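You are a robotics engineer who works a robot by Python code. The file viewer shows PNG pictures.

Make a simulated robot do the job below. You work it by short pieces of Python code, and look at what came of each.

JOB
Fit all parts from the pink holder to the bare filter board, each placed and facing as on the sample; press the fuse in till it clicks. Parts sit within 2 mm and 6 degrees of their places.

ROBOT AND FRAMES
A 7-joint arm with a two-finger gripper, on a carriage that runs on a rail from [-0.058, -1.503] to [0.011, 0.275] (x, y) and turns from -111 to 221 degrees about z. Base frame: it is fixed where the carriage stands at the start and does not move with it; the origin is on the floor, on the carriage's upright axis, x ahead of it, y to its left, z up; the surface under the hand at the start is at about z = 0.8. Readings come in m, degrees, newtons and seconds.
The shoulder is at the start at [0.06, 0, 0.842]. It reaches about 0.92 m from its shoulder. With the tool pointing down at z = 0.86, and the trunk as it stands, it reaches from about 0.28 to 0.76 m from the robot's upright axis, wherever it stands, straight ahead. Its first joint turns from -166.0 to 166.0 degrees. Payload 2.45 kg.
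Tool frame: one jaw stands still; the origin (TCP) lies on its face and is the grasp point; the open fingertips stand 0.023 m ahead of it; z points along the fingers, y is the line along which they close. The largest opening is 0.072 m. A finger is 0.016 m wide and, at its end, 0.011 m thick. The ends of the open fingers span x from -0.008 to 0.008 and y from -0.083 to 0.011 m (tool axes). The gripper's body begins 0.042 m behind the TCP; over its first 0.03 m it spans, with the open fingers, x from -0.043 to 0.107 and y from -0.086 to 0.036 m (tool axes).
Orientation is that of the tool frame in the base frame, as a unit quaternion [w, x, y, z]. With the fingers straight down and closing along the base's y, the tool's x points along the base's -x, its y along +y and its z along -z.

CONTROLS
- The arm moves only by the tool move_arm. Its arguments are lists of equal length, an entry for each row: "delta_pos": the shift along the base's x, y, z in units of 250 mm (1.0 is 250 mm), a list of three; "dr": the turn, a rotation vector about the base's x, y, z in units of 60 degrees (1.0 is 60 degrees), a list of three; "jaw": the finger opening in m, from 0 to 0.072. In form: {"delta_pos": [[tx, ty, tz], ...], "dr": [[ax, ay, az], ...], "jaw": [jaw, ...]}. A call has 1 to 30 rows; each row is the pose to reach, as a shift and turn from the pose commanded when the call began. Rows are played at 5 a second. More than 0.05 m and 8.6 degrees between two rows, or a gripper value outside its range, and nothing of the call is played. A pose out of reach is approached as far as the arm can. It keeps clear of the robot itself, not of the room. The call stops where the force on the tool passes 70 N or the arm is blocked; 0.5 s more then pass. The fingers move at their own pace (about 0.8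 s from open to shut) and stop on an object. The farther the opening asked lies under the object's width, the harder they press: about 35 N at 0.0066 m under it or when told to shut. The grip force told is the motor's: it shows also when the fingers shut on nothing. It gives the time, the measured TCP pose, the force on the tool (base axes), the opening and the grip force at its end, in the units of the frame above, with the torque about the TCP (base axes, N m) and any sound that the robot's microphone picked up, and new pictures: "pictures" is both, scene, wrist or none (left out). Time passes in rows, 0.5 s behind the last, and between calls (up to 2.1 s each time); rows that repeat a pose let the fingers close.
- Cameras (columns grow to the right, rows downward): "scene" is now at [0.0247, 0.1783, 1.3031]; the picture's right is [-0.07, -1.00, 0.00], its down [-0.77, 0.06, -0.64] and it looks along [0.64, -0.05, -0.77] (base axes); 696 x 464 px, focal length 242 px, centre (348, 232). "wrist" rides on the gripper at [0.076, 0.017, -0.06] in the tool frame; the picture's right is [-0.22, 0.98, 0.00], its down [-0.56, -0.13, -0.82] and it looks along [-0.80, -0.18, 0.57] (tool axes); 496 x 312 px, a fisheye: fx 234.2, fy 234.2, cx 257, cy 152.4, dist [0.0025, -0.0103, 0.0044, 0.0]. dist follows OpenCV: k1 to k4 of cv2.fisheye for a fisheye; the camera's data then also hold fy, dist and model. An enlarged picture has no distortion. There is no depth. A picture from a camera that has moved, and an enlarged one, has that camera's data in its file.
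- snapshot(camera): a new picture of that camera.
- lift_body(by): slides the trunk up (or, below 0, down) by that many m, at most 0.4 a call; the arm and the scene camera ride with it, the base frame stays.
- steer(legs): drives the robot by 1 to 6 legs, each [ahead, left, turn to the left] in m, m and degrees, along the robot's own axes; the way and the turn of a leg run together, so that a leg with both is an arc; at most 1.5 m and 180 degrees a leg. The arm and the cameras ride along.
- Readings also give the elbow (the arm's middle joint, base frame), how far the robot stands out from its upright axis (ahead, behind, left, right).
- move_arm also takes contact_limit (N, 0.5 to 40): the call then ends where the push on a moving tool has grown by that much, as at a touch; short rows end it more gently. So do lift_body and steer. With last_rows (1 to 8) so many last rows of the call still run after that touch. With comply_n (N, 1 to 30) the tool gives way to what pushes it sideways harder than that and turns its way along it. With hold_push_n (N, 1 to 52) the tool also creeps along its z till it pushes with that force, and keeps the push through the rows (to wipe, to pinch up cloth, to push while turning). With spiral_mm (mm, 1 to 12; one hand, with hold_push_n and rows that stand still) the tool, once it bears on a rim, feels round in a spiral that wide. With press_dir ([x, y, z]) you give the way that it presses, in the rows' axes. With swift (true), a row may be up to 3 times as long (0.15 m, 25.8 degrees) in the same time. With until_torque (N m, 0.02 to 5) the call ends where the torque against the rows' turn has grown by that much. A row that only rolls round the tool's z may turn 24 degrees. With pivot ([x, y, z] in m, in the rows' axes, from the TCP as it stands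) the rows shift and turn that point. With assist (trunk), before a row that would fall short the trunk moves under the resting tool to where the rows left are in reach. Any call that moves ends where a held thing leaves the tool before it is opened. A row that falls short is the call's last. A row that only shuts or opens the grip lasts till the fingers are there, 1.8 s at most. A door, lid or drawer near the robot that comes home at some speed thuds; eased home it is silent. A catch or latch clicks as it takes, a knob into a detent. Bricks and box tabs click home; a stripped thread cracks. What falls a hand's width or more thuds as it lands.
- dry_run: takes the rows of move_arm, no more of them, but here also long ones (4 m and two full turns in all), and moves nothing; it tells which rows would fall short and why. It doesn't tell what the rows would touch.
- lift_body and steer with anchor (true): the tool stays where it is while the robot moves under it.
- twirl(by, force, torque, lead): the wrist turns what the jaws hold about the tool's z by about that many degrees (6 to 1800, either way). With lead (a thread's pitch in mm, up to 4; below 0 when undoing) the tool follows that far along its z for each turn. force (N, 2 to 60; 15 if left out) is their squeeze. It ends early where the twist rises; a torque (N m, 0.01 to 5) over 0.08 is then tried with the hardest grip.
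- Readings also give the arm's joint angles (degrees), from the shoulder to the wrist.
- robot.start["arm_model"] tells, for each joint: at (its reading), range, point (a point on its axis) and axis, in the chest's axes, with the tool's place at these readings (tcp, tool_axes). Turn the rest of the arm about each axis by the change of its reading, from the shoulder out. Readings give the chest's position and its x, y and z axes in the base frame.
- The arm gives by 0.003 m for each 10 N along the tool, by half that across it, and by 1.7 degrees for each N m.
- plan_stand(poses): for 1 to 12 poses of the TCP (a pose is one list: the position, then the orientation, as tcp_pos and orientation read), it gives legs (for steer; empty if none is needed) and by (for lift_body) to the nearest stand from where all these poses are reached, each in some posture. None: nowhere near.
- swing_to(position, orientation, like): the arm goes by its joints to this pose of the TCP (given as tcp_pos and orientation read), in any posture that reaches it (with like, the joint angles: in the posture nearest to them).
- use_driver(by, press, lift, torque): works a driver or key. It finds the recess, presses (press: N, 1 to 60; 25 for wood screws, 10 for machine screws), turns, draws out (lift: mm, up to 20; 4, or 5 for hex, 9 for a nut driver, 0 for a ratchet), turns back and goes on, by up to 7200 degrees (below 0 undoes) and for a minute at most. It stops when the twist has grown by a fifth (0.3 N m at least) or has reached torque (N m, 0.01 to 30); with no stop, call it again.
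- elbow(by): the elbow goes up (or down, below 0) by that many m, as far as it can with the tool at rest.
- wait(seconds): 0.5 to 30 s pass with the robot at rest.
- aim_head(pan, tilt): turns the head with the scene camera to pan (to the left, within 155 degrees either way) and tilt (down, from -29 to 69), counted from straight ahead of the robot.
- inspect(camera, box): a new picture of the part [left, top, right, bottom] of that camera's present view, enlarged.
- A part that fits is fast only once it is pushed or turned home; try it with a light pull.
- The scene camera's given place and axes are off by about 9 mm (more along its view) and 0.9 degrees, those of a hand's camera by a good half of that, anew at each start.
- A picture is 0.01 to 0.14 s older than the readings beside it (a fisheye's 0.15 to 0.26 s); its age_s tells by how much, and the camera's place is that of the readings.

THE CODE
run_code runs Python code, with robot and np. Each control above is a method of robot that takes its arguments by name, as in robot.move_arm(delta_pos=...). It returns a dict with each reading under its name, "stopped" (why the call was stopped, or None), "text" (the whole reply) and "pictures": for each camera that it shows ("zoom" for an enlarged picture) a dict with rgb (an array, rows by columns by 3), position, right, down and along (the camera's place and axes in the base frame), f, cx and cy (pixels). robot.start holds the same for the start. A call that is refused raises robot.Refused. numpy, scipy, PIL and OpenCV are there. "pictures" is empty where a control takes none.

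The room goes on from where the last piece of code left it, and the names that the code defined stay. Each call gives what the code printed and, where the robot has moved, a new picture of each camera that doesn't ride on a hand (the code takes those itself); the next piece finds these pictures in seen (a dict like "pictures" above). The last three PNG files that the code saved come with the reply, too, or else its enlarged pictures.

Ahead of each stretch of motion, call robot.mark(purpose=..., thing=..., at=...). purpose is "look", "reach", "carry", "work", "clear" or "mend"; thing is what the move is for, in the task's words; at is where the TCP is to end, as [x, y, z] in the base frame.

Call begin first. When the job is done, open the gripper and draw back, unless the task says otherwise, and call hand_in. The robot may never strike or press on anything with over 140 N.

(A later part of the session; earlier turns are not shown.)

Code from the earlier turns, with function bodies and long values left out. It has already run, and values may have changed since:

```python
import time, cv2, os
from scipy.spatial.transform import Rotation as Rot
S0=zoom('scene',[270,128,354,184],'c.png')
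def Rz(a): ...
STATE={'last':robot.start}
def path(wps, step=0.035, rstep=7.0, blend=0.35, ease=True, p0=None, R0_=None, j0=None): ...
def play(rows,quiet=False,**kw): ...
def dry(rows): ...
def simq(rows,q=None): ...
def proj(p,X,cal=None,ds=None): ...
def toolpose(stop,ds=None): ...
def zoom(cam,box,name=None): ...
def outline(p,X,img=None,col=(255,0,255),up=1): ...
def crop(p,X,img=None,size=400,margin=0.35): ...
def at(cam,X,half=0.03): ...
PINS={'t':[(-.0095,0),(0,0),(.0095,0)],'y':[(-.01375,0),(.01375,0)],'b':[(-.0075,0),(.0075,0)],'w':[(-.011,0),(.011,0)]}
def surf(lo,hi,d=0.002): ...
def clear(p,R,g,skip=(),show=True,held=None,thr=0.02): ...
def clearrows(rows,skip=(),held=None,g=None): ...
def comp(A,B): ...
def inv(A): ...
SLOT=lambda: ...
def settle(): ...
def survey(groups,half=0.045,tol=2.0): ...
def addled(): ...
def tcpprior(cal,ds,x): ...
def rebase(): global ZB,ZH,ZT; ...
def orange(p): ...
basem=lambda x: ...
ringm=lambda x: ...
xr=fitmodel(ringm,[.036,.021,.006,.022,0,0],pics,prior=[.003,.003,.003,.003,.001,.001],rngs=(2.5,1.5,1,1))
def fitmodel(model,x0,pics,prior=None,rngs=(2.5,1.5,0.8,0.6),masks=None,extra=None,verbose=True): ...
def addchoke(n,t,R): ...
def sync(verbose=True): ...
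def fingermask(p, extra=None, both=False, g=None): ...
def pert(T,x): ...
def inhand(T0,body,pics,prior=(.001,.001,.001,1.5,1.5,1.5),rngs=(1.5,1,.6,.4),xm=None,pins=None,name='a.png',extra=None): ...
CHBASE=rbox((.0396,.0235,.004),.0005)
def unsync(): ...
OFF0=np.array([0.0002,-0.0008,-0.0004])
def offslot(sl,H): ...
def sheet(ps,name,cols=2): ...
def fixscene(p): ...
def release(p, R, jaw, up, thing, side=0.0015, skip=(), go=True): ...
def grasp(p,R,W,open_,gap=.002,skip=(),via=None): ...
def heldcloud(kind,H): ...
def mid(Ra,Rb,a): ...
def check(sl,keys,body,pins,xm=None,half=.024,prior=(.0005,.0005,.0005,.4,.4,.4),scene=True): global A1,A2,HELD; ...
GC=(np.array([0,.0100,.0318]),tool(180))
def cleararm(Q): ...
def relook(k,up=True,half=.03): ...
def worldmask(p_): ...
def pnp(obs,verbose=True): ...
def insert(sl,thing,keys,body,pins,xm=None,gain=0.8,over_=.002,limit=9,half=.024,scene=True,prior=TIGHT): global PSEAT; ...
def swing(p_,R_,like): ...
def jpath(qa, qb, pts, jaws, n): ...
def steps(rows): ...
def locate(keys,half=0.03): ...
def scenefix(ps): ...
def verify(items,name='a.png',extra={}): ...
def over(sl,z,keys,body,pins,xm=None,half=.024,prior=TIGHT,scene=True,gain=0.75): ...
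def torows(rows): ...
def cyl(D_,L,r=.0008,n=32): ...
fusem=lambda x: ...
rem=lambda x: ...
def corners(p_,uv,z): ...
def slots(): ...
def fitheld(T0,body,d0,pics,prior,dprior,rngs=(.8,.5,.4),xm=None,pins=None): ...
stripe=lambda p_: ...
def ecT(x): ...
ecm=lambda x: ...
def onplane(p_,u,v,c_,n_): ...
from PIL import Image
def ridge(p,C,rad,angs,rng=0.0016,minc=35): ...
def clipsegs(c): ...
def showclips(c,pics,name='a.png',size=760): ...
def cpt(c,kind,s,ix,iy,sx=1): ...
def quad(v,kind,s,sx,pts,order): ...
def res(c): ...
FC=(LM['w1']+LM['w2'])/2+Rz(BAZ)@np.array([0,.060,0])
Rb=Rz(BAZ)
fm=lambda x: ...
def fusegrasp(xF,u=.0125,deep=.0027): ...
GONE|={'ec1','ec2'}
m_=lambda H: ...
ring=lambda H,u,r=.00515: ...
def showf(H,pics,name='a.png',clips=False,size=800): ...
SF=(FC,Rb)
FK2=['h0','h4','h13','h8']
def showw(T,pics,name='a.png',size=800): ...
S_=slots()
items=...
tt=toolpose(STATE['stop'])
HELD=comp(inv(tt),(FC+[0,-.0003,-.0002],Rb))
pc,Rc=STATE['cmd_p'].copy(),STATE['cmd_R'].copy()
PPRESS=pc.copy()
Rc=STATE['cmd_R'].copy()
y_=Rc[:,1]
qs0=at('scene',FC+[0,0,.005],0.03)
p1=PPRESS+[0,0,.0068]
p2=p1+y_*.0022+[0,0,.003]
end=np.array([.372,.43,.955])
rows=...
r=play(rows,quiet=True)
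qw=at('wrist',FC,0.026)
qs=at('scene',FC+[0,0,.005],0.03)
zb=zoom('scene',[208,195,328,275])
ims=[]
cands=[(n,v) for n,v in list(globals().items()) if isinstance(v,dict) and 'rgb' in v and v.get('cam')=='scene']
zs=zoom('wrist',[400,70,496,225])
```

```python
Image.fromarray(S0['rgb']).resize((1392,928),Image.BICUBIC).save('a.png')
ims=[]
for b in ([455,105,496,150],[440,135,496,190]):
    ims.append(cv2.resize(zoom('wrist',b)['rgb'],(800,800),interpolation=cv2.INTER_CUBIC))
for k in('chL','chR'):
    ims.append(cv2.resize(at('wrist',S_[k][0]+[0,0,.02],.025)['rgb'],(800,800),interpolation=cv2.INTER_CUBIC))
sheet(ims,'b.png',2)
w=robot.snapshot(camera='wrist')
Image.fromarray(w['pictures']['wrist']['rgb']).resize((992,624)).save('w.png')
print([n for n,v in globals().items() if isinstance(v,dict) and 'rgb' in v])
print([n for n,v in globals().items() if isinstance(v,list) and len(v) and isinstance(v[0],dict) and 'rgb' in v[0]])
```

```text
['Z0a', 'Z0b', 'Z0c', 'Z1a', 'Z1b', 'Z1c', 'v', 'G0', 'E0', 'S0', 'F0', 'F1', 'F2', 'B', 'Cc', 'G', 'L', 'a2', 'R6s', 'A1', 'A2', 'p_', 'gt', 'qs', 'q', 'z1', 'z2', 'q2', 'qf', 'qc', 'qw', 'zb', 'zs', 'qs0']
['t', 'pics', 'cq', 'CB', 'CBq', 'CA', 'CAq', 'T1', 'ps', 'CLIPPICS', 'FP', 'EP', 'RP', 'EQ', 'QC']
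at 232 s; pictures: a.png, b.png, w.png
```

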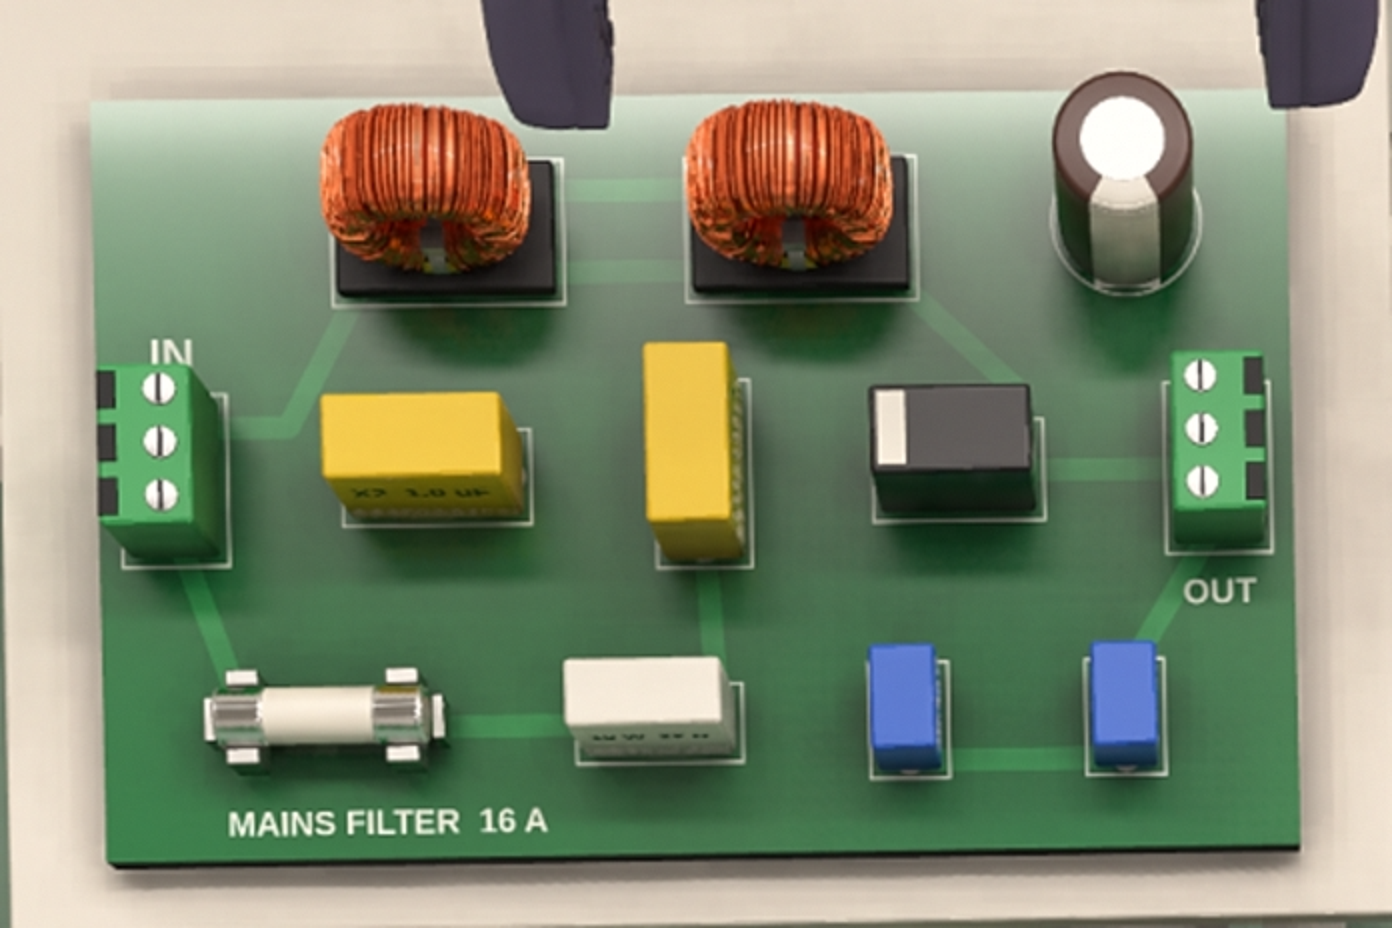

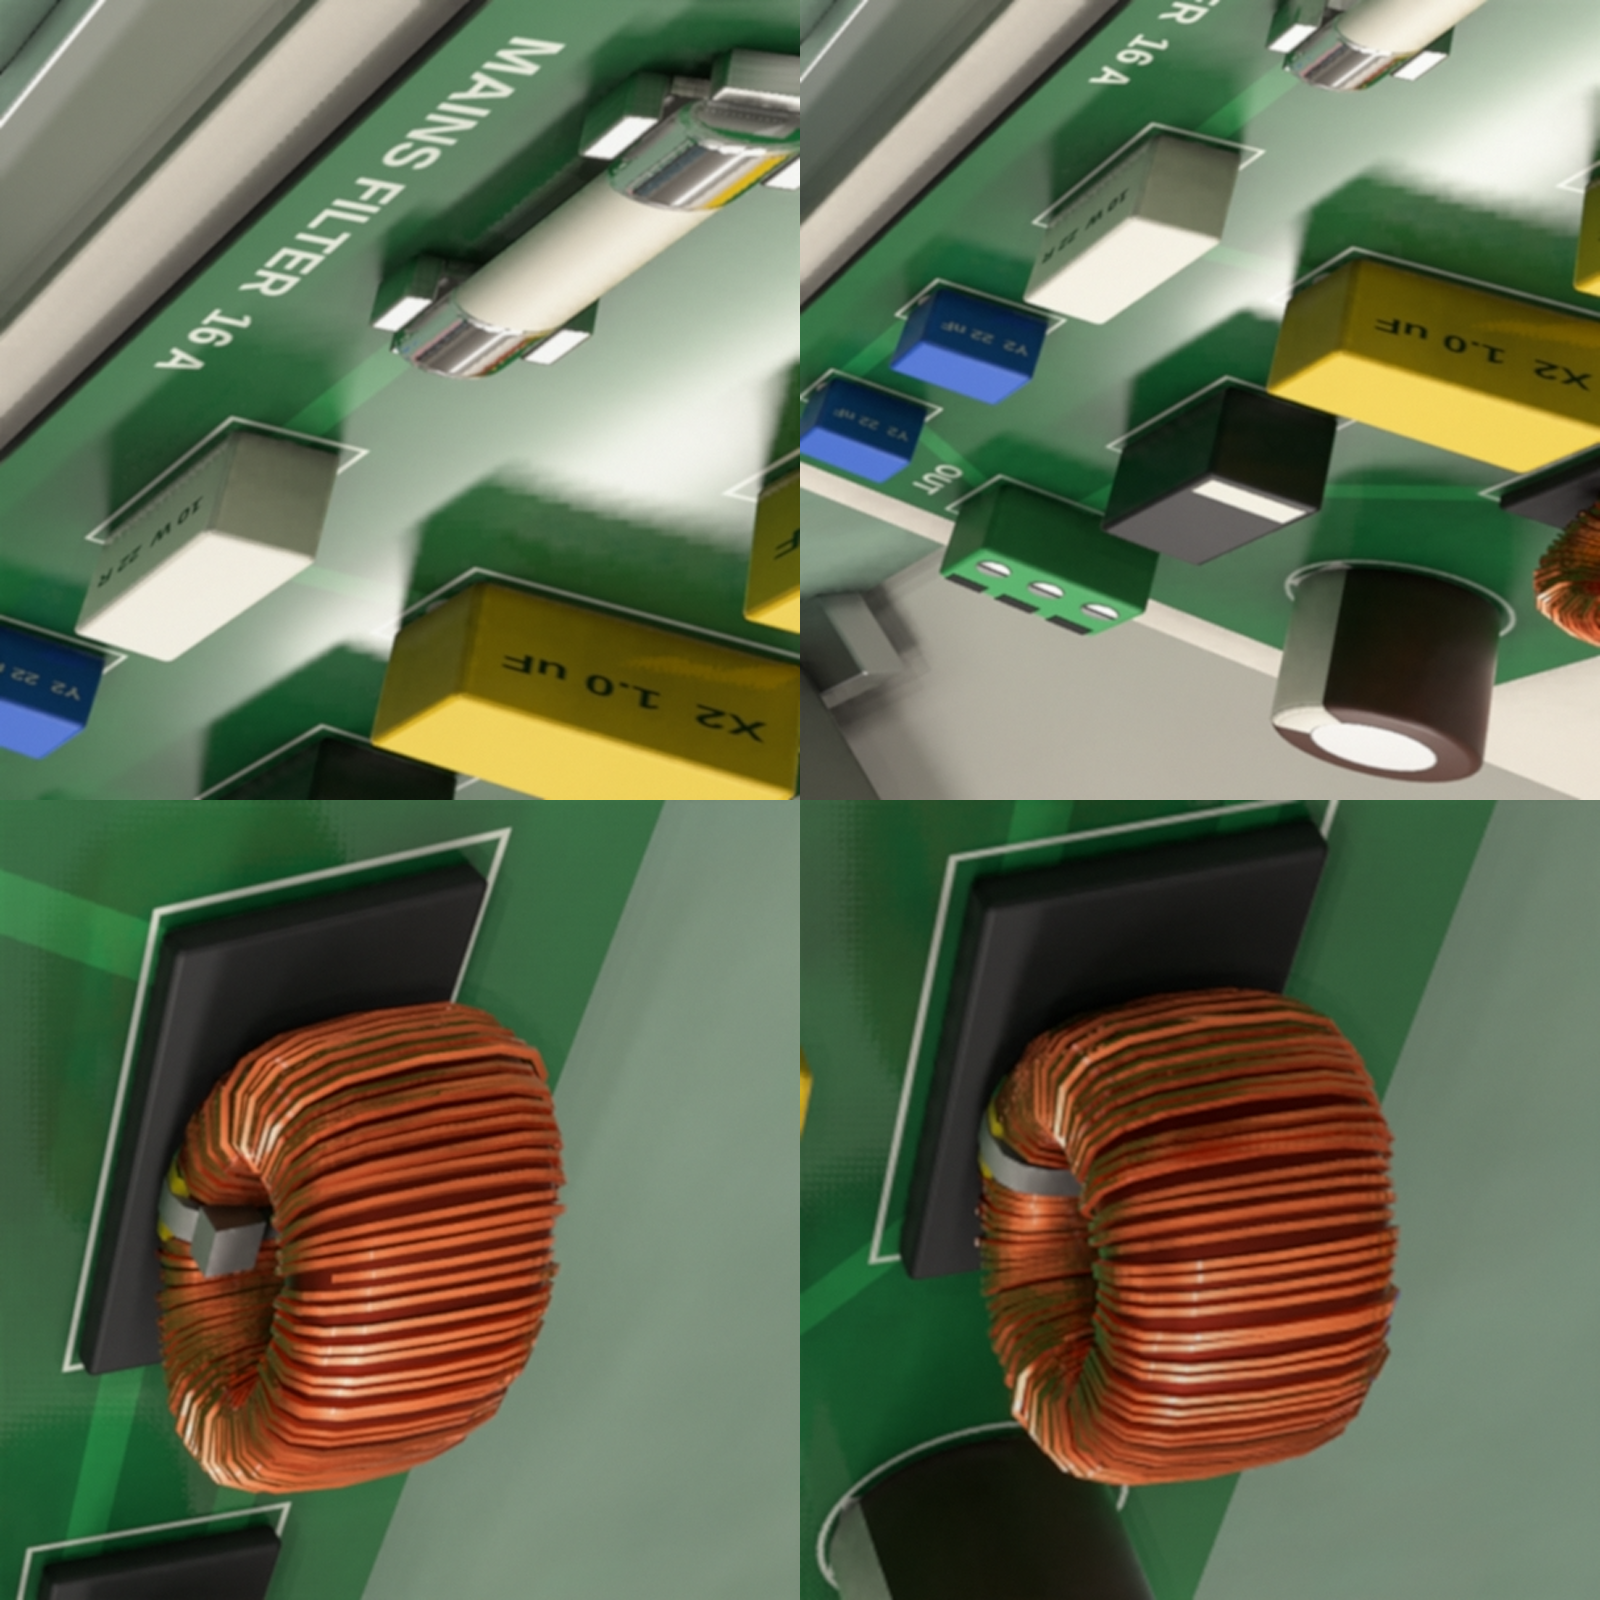

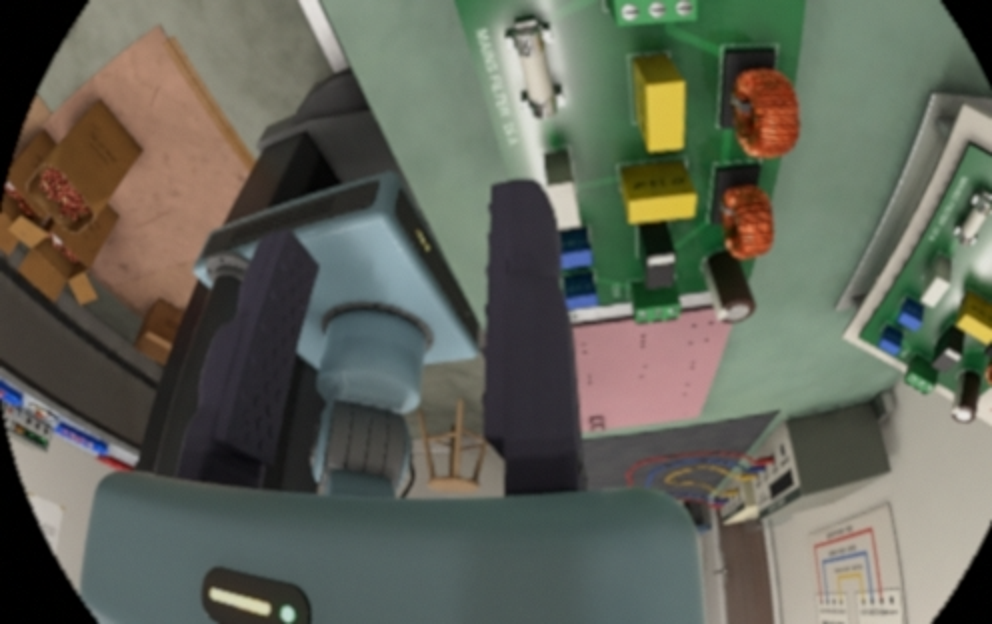

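```python
a_=cv2.resize(S0['rgb'][45:160,150:470],None,fx=5,fy=5,interpolation=cv2.INTER_CUBIC);a_=(255*(a_/255.)**.6).astype(np.uint8)
z_=zoom('wrist',[466,165,496,200]);b_=cv2.resize(z_['rgb'],(800,800),interpolation=cv2.INTER_CUBIC);b_=(255*(b_/255.)**.65).astype(np.uint8)
z2_=at('scene',S_['chR'][0]+[0,0,.02],.02);c_=crop(z2_,S_['chR'][0]+np.array([[0,-.02,0],[0,.02,.04]]),size=800,margin=0)['rgb']
Image.fromarray(np.r_[a_,np.c_[b_.transpose(0,2,1),c_.transpose(0,2,1)].transpose(0,2,1)]).save('a.png')
import linecache
ks=[k for k in linecache.cache if 'site-packages' not in k and '/lib/' not in k];print(len(ks),ks[:5])
hits=[k for k in ks if 'chR' in ''.join(linecache.cache[k][2])];print(hits)
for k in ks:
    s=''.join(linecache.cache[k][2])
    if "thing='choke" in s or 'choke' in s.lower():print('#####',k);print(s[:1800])
```

```text
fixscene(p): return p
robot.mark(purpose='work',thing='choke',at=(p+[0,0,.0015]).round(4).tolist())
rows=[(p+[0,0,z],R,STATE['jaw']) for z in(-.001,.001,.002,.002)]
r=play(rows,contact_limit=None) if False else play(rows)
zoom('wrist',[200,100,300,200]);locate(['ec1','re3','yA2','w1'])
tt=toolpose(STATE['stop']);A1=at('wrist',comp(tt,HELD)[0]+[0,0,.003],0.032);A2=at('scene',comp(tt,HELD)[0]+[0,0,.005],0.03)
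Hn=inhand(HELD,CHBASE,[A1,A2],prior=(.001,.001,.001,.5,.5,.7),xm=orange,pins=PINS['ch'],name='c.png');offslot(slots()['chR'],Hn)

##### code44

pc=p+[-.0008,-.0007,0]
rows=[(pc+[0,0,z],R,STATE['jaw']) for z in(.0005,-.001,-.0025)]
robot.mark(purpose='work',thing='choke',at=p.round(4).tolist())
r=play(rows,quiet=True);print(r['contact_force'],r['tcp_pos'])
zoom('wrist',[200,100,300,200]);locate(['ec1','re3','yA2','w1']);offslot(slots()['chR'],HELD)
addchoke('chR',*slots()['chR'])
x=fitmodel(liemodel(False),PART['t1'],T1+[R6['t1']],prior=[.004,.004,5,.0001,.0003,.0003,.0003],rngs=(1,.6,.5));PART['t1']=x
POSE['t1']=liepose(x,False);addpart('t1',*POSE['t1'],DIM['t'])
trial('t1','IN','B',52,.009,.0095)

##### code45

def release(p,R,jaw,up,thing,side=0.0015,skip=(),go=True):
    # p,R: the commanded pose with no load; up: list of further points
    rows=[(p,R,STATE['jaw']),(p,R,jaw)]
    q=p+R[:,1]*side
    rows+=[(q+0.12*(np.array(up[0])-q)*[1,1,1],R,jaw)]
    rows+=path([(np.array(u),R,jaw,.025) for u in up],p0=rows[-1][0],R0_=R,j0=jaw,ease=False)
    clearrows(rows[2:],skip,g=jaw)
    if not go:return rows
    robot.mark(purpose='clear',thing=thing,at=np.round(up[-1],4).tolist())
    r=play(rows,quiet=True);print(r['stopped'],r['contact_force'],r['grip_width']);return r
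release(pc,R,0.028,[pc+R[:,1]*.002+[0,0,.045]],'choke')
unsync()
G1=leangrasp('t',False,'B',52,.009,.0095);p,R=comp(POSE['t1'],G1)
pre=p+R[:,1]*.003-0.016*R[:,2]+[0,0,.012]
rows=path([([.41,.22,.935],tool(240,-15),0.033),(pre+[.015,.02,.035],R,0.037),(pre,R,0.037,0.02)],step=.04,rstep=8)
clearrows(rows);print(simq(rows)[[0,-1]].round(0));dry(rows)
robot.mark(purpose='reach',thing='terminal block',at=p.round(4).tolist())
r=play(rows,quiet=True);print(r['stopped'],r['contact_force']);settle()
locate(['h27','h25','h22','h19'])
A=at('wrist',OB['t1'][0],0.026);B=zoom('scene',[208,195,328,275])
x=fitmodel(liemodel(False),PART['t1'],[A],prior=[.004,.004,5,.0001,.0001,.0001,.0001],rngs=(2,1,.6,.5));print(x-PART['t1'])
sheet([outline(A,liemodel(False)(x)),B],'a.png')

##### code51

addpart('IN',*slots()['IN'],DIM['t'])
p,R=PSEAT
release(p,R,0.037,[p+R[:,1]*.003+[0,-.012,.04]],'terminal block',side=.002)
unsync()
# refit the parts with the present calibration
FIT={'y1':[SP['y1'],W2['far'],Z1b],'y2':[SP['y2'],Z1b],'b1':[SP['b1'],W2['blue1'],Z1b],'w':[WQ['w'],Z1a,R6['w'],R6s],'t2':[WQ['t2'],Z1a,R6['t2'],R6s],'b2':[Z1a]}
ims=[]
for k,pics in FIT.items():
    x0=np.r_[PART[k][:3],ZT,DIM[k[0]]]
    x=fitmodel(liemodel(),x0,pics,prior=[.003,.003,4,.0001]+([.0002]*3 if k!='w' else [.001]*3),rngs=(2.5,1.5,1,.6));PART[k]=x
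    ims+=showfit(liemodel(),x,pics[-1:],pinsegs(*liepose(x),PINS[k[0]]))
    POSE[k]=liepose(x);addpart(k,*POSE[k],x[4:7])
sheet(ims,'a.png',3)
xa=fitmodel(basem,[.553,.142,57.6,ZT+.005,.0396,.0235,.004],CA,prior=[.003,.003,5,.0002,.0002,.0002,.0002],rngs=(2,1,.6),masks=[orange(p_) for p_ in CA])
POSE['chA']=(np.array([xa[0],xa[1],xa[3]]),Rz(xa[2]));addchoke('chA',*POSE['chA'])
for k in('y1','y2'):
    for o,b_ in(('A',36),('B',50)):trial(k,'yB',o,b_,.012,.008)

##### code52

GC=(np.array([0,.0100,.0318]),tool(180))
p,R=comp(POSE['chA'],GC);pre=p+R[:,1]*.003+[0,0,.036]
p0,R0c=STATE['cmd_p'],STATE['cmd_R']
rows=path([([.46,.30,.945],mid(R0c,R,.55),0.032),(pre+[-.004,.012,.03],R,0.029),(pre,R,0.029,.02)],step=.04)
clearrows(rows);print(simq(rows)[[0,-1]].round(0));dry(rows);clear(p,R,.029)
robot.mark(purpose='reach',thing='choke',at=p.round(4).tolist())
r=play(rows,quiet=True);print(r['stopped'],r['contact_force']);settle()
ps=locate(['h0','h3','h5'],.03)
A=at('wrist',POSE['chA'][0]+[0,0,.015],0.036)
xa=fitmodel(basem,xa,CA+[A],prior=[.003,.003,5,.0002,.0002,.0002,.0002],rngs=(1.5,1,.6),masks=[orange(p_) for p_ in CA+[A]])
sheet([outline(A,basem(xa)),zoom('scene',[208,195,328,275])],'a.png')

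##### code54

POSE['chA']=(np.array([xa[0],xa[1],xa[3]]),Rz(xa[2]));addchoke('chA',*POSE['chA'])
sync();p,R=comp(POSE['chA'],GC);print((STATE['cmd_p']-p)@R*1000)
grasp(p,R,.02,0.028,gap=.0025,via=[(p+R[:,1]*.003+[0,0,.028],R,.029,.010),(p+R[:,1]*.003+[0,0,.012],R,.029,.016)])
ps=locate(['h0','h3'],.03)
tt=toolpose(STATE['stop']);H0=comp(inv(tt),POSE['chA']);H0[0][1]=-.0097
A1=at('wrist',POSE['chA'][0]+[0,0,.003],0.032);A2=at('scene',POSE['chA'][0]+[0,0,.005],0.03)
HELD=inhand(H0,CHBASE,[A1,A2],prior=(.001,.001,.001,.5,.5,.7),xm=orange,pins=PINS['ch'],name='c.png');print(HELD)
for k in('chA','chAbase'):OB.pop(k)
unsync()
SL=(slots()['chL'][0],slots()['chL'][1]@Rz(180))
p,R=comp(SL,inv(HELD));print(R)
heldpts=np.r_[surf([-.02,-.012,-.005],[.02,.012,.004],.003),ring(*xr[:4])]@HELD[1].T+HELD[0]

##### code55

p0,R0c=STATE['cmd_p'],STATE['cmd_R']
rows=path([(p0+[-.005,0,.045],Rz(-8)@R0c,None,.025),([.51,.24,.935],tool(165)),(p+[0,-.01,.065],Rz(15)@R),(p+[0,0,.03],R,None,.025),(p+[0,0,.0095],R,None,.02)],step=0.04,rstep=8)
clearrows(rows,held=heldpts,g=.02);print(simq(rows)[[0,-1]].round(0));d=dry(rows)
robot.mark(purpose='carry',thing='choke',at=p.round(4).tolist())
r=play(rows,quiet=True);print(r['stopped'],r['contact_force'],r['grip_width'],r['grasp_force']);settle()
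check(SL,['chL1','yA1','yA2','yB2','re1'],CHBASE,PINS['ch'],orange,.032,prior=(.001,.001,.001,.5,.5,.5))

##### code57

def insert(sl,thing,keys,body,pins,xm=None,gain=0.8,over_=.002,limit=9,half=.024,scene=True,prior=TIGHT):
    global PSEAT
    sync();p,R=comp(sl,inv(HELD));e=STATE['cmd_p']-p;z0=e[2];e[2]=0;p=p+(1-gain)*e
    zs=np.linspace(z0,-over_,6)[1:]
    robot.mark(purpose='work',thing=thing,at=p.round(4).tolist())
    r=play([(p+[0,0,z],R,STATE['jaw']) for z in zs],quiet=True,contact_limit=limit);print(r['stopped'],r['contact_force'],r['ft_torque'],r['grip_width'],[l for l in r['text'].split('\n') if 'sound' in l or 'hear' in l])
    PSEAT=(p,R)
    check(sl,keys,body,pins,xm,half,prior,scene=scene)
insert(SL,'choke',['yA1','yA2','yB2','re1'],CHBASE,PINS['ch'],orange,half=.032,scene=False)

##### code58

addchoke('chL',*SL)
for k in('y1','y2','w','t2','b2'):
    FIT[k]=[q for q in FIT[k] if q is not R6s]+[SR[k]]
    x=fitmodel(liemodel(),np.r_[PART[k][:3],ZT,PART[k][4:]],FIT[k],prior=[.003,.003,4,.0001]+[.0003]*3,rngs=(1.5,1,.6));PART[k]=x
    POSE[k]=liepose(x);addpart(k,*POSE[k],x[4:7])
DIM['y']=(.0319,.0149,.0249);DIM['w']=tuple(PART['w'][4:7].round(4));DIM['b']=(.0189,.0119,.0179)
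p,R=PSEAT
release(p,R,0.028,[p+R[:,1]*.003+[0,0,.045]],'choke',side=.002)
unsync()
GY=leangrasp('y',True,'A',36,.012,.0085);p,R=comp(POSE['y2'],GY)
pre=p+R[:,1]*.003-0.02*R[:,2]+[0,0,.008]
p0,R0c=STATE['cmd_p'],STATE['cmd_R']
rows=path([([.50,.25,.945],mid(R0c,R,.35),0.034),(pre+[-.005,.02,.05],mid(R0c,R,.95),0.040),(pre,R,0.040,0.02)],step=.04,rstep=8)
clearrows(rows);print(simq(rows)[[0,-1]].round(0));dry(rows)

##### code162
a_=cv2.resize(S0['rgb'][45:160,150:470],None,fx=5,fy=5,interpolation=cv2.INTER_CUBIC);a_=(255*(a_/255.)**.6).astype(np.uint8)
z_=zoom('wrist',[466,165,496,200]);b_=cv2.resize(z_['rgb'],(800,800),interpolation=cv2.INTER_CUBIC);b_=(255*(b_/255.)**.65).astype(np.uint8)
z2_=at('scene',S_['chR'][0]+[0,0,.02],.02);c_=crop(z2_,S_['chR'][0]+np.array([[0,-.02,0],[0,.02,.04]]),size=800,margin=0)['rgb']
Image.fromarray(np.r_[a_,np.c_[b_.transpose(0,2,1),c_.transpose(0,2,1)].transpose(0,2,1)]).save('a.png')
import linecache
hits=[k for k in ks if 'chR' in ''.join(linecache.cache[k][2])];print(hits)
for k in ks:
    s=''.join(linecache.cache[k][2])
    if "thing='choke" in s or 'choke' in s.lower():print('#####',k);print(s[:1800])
at 232 s; pictures: a.png
```

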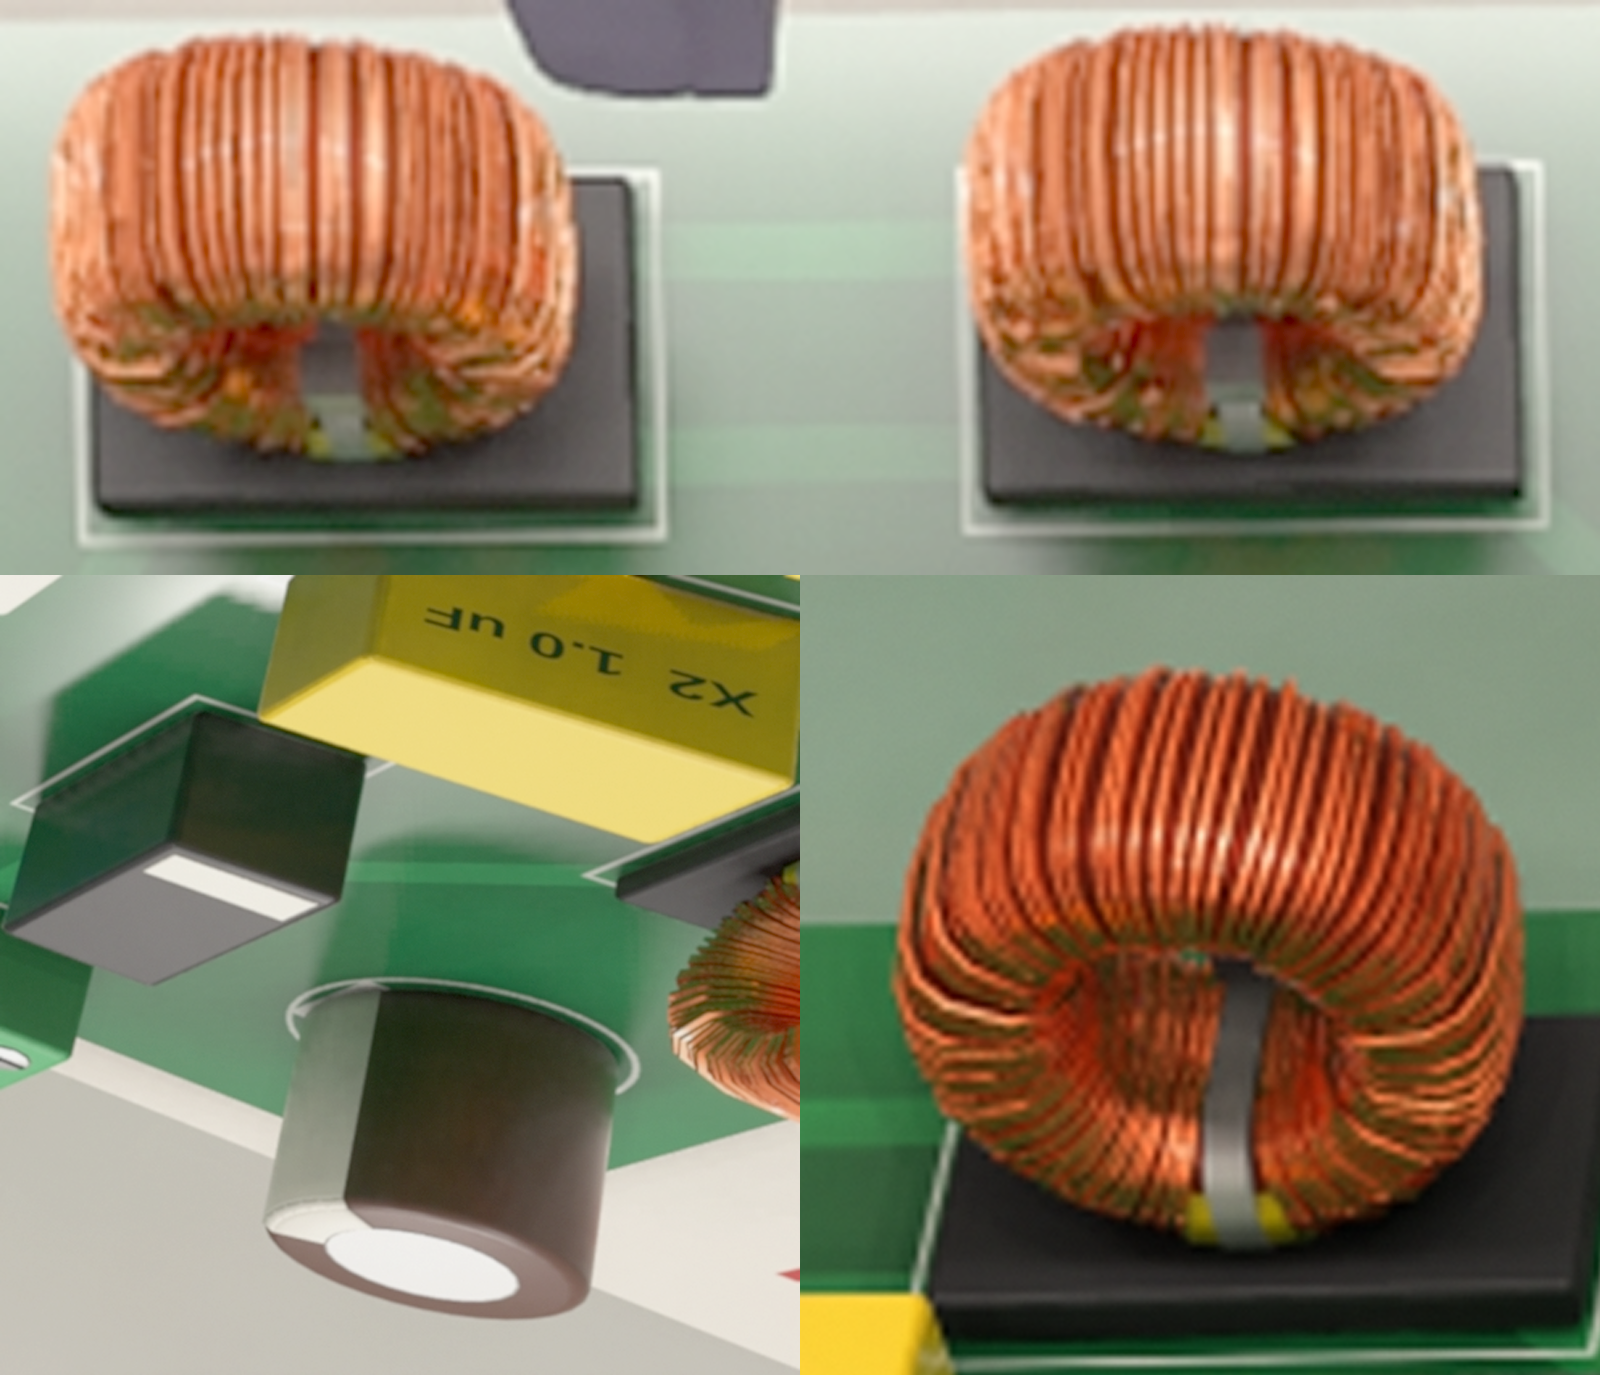

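```python
print(GC,xr,PINS['ch'])
SR_=slots()['chR'];print(SR_)
PC=(SR_[0]+[.00026,-.00046,0],SR_[1])
cands=[comp((PC[0],PC[1]@Rz(a)),GC) for a in(0,180)]
i=int(np.argmax([c[1][1,0] for c in cands]));PC=(PC[0],PC[1]@Rz(180*i));pG,RG=cands[i];print(pG,RG.round(3))
SLn=(SR_[0],PC[1]@Rz(180))
pN,RN=comp(SLn,GC);print(pN,RN.round(3))
sync()
pre=pG+RG[:,1]*.003+[0,0,.036]
rows=path([(np.array([.44,.36,.945]),RG,.035),(pre+[0,.002,.016],RG,.029),(pre,RG,.029,.018)])
clearrows(rows)
skip=('chR','chRbase')
clear(pG+RG[:,1]*.003,RG,.029,skip);clear(pN+RN[:,1]*.003,RN,.029,skip)
heldpts=np.r_[surf([-.02,-.012,-.005],[.02,.012,.004],.003),ring_(*xr[:4]) if 'ring_' in globals() else surf([-.018,-.01,.004],[.018,.01,.04],.004)]
Hg=inv(GC);hp=heldpts@Hg[1].T+Hg[0]
def turnrows(p0,R0_,H,z1=.022):
    c0=comp((p0,R0_),H);T=lambda a,z,w:comp((c0[0]*(1-w)+SLn[0]*w+[0,0,z],mid(Rz(a)@c0[1],Rz(a-180)@SLn[1],w)),inv(H))
    ang=[0,0,6,20,38,57,76,95,114,133,151,166,176,180,180];zs=[.005,.012,.018]+[z1]*9+[.019,.014,.0095]
    return [(*T(a,z,a/180),STATE['jaw']) for a,z in zip(ang,zs)]
tr=turnrows(pG,RG,Hg)
sv=dict(STATE);STATE['cmd_p'],STATE['cmd_R']=pG,RG;clearrows(tr,skip,held=hp,g=.02);STATE.update(sv)
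print(np.round(simq(rows+[(pG,RG,.029)]+tr)[::3],0))
print([round(float(np.degrees(Rot.from_matrix(b[1]@a[1].T).magnitude())),1) for a,b in zip(tr,tr[1:])])
```

```text
(array([0.    , 0.01  , 0.0318]), array([[-1.,  0.,  0.],
       [ 0.,  1.,  0.],
       [ 0.,  0., -1.]])) [ 0.0364  0.0193  0.0055  0.0215 -0.0002 -0.0001] [(-0.015, -0.0075), (-0.015, 0.0075), (0.015, -0.0075), (0.015, 0.0075)]
(array([0.4681, 0.3225, 0.8342]), array([[ 0.0383, -0.9993,  0.    ],
       [ 0.9993,  0.0383,  0.    ],
       [ 0.    ,  0.    ,  1.    ]]))
[0.4784 0.3216 0.866 ] [[ 0.038  0.999  0.   ]
 [ 0.999 -0.038  0.   ]
 [ 0.     0.    -1.   ]]
[0.4581 0.3228 0.866 ] [[-0.038 -0.999  0.   ]
 [-0.999  0.038  0.   ]
 [ 0.     0.    -1.   ]]
true-cmd mm [-1.49 -0.65  2.21] deg [ 0.06 -0.17 -0.  ] total [-0.2 -2.  -0.4]
  path: fix/chR 6.1@6; mov/chR 8.3@6
  mov/yB 4.3; fix/board 8.8; mov/board 8.8; mov/relayS 10.5
  fix/yB 6.2; fix/board 8.8; mov/board 8.8; fix/relayS 13.2
  path: held/board -2.5@0; mov/yB 8.4@0; held/yB 8.4@4; fix/yB 8.9@13; fix/board 11.3@0; mov/board 11.3@0; mov/relayS 16.1@0; held/relayS 16.3@6; fix/relayS 17.0@13
[[-46.  25.   9.  82. -29.  87. 122.   0.]
 [-37.  25.   7.  85. -27.  83. 113.   0.]
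 [-33.  27.   6.  88. -25.  77. 111.   0.]
 [-33.  28.   6.  91. -23.  72. 113.   0.]
 [-28.  29.  15.  89. -29.  75.  78.   0.]
 [-21.  29.  27.  90. -36.  75.  28.   0.]
 [-13.  31.  39.  92. -42.  76. -23.   0.]
 [ -9.  32.  45.  94. -46.  76. -49.   0.]]
[0.0, 6.0, 14.0, 18.0, 19.0, 19.0, 19.0, 19.0, 19.0, 18.0, 15.0, 10.0, 4.0, 0.0]
at 232 s; pictures: none, as the robot has not moved
```

```python
robot.mark(purpose='mend',thing='choke',at=pG.round(4).tolist())
r=play(rows,quiet=True);print(r['stopped'],r['contact_force'],r['grip_width']);settle()
zoom('wrist',[200,100,300,200]);ps=locate(['h0','h12','h22','h4','h17','h25','h8','h20'],0.035)
tt=toolpose(STATE['stop']);print((tt[0]-pG)@RG*1000)
A=at('wrist',PC[0]+[0,0,.012],0.036)
mc=lambda T:CHBASE@T[1].T+T[0]
w=robot.snapshot(camera='wrist')
sheet([outline(A,mc(PC)),w['pictures']['wrist']['rgb']],'a.png',2)
```

```text
stop 159 err mm [ 1.3166  0.197  -0.5939] deg [-0.4861  0.0093  0.0898]
None [0.6, -0.4, -0.3] 0.0292
pnp ['h10', 'h12', 'h13', 'h22', 'h23', 'h24', 'h25', 'h26', 'h27', 'h28', 'h8'] shift mm [ 1.03 -1.89 -0.13] deg [ 0.05  0.03 -0.04] res 0.14
[  0.5696   4.3557 -35.9676]
at 234 s; pictures: scene, a.png
```

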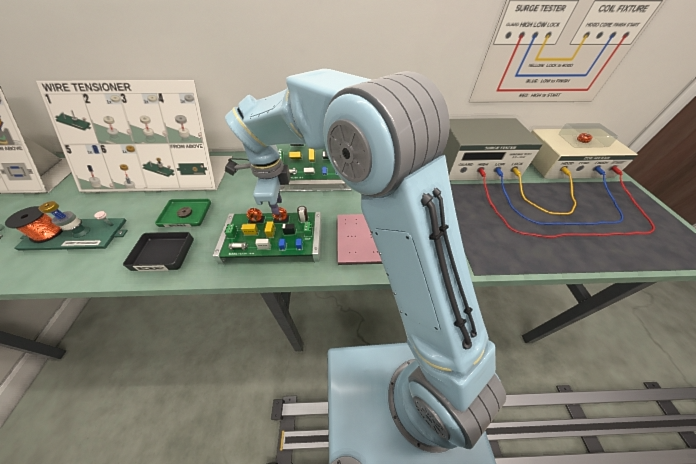

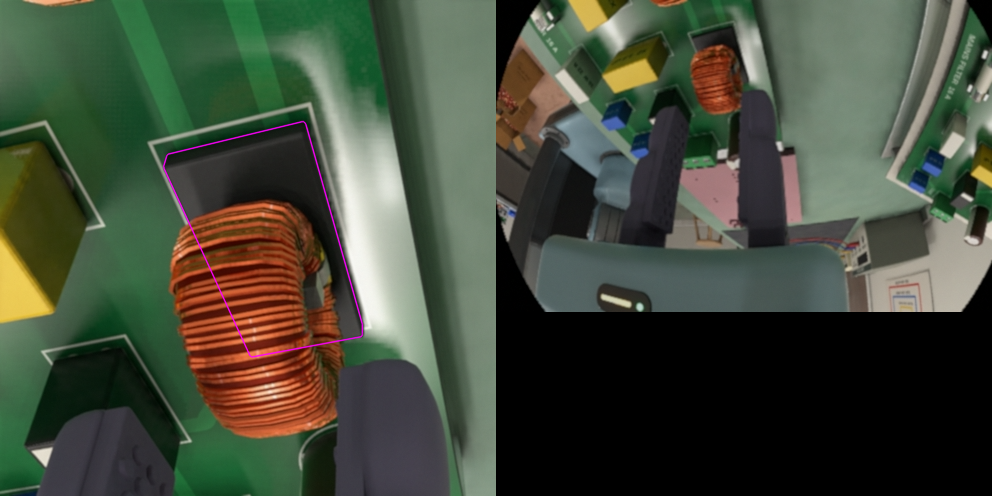

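```python
sync();p,R=pG-RG[:,1]*.0003,RG
robot.mark(purpose='mend',thing='choke',at=p.round(4).tolist())
grasp(p,R,.02,0.028,gap=.0022,via=[(p+R[:,1]*.0035+[0,0,.026],R,.029,.012),(p+R[:,1]*.003+[0,0,.012],R,.029,.016)])
zoom('wrist',[200,100,300,200]);ps=locate(['h12','h22','h25','h8'],0.035)
tt=toolpose(STATE['stop']);H0=comp(inv(tt),PC);print(H0[0]*1000)
A1=at('wrist',PC[0]+[0,0,.003],0.032);A2=at('scene',PC[0]+[0,0,.005],0.03)
HELD=inhand(H0,CHBASE,[A1,A2],prior=(.0007,.0007,.0003,.5,.5,.7),xm=orange,pins=PINS['ch'],name='c.png',rngs=(1,.6,.4));print(HELD);offslot((SR_[0],PC[1]),HELD)
```

```text
true-cmd mm [ 1.38  0.52 -0.03] deg [-0.46 -0.02  0.07] total [ 1.2 -1.4 -0.4]
  path: fix/chR 0.6@4; mov/yB 4.2@2; fix/chRbase 4.5@4; mov/chR 5.9@0; mov/chRbase 6.3@4; fix/board 8.8@4; mov/board 8.8@4; mov/relayS 10.5@2
stop 161 err mm [-1.3854 -0.6103 -0.5939] deg [-0.0795  0.0826 -0.2343]
None [-0.33, 0.51, 0.56] 0.0193 34.5
pnp ['h10', 'h24', 'h25', 'h26', 'h27', 'h28', 'h6', 'h7', 'h8'] shift mm [-0.   -2.21 -0.04] deg [-0.04  0.01 -0.08] res 0.18
[ 1.1506 -9.5738 30.6152]
fit [-0.0001  0.      0.      0.1195 -0.1128  0.0221] sd [0.0001 0.0001 0.0001 0.3308 0.3022 0.2224] n [54, 41] inl 0.83
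(array([ 0.0011, -0.0095,  0.0306]), array([[-1.    ,  0.0049,  0.0023],
       [ 0.0049,  1.    ,  0.0031],
       [-0.0023,  0.0031, -1.    ]]))
part - place mm [ 0.29 -0.54 -0.01] deg [-0.11  0.12 -0.02]
at 237 s; pictures: scene, c.png
```

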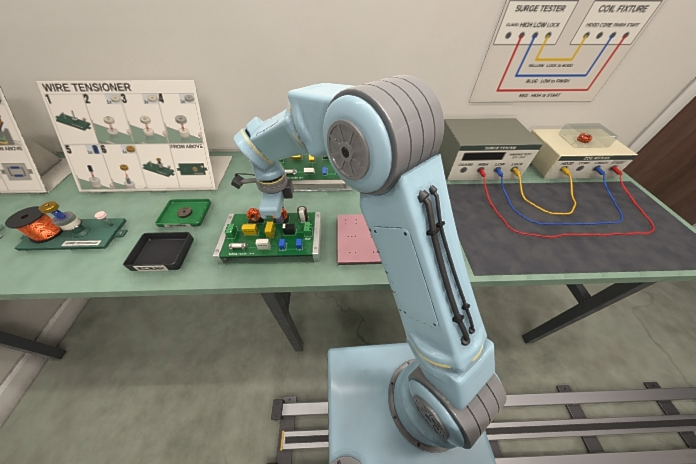

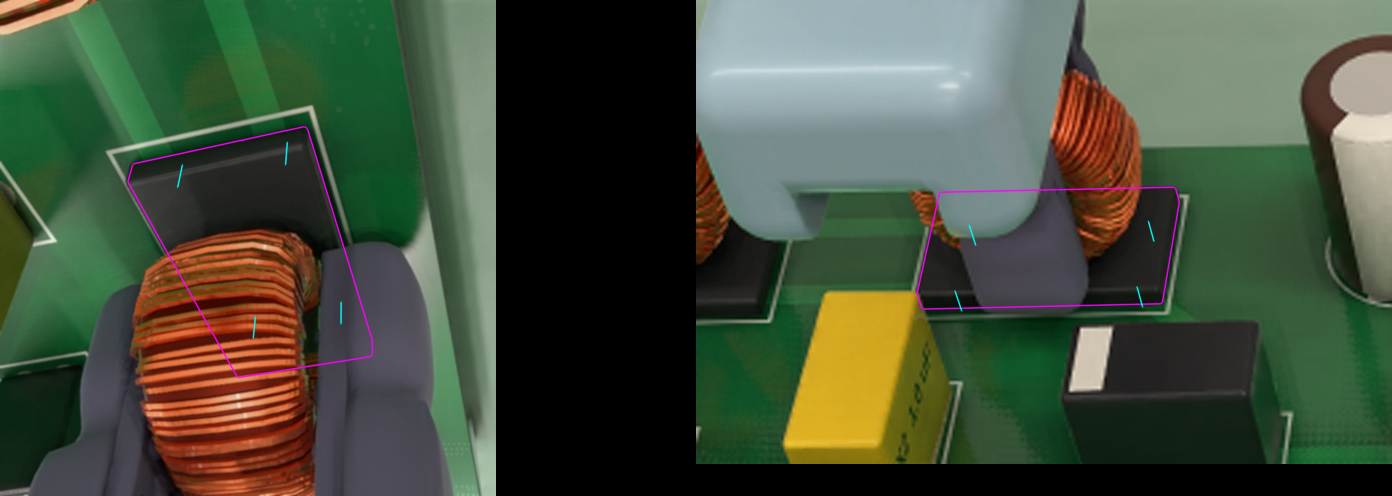

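```python
sync()
p0,R0c=STATE['cmd_p'].copy(),STATE['cmd_R'].copy();c0=comp((p0,R0c),HELD)
def Tn(a,z):
    w=a/180;return comp((c0[0]*(1-w)+SLn[0]*w+[0,0,z],mid(Rz(a)@c0[1],Rz(a-180)@SLn[1],w)),inv(HELD))
ang=[0,0,4]+list(np.linspace(4,177,22)[1:])+[180,180];zs=[.005,.012,.019,.025]+[.028]*17+[.026,.023,.018,.013,.010]
assert len(ang)==len(zs),(len(ang),len(zs))
rows=[(*Tn(a,z),STATE['jaw']) for a,z in zip(ang,zs)]
hp=heldpts@HELD[1].T+HELD[0]
clearrows(rows[2:],skip,held=hp,g=.02);Q=simq(rows);print(Q[[0,-1]].round(0));cleararm(Q);d=dry(rows)
print(max(np.degrees(Rot.from_matrix(b[1]@a[1].T).magnitude()) for a,b in zip(rows,rows[1:])))
```

```text
true-cmd mm [-0.71 -1.19 -1.18] deg [ 0.02 -0.06 -0.3 ] total [ 0.5 -2.6 -1.6]
  path: held/board 4.4@0; held/yB 8.2@12; mov/yB 8.9@0; fix/yB 8.9@22; mov/relayS 15.6@0; held/relayS 16.2@17; fix/board 17.1@0; mov/board 17.1@0; fix/relayS 17.9@22
[[-32.  29.   8.  92. -24.  70. 114.   0.]
 [ -9.  33.  46.  94. -47.  76. -47.   0.]]
  arm: 
26 rows: every row is in reach
8.239115119894604
at 237 s; pictures: scene
```

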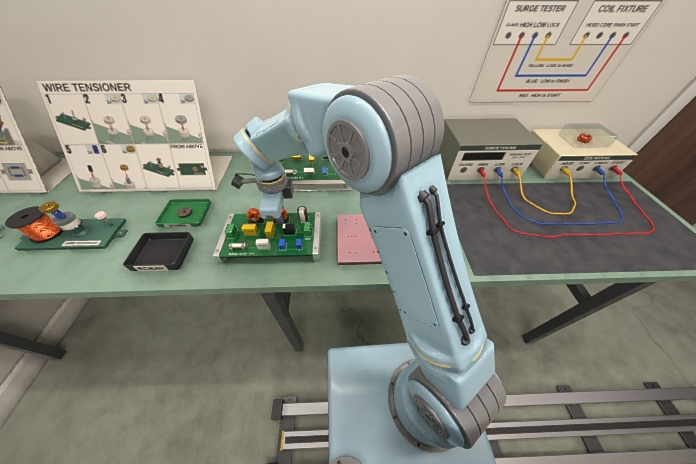

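```python
dlt=STATE['off']-OFF0
rows=[(r_[0]+dlt*min(1,max(0,k-2)/10),r_[1],r_[2]) for k,r_ in enumerate(rows)]
robot.mark(purpose='mend',thing='choke',at=comp(SLn,inv(HELD))[0].round(4).tolist())
r=play(rows,quiet=True);print(r['stopped'],r['contact_force'],r['grip_width'],r['joint angles']);settle()
STATE['cmd_p']=STATE['cmd_p']-dlt;STATE['off']=OFF0.copy()
GONE-={'chR1','chR2','chR3','chR4'}
w=robot.snapshot(camera='wrist')
Image.fromarray(w['pictures']['wrist']['rgb']).resize((992,624)).save('w.png')
check(SLn,['chR2','chR4'],CHBASE,PINS['ch'],orange,.032,prior=(.0003,.0003,.0003,.3,.3,.3))
```

```text
stop 163 err mm [-0.1341  0.513   0.9655] deg [-0.1143 -0.0942  0.2088]
None [-0.2, 1.0, -0.3] 0.0193 [-8.6, 33.1, 45.5, 94.2, -47.0, 75.4, -47.7]
pnp [] shift mm [0.1  0.5  0.98] deg [ 0.02 -0.    0.  ] res None
fit [ 0.     -0.0001 -0.0004  0.0779 -0.1577  0.1823] sd [0.0001 0.0001 0.0001 0.2585 0.2364 0.2017] n [54, 49] inl 0.82
part - place mm [-0.03 -1.96  9.37] deg [-0.05 -0.18 -0.06]
at 243 s; pictures: scene, w.png, c.png
```

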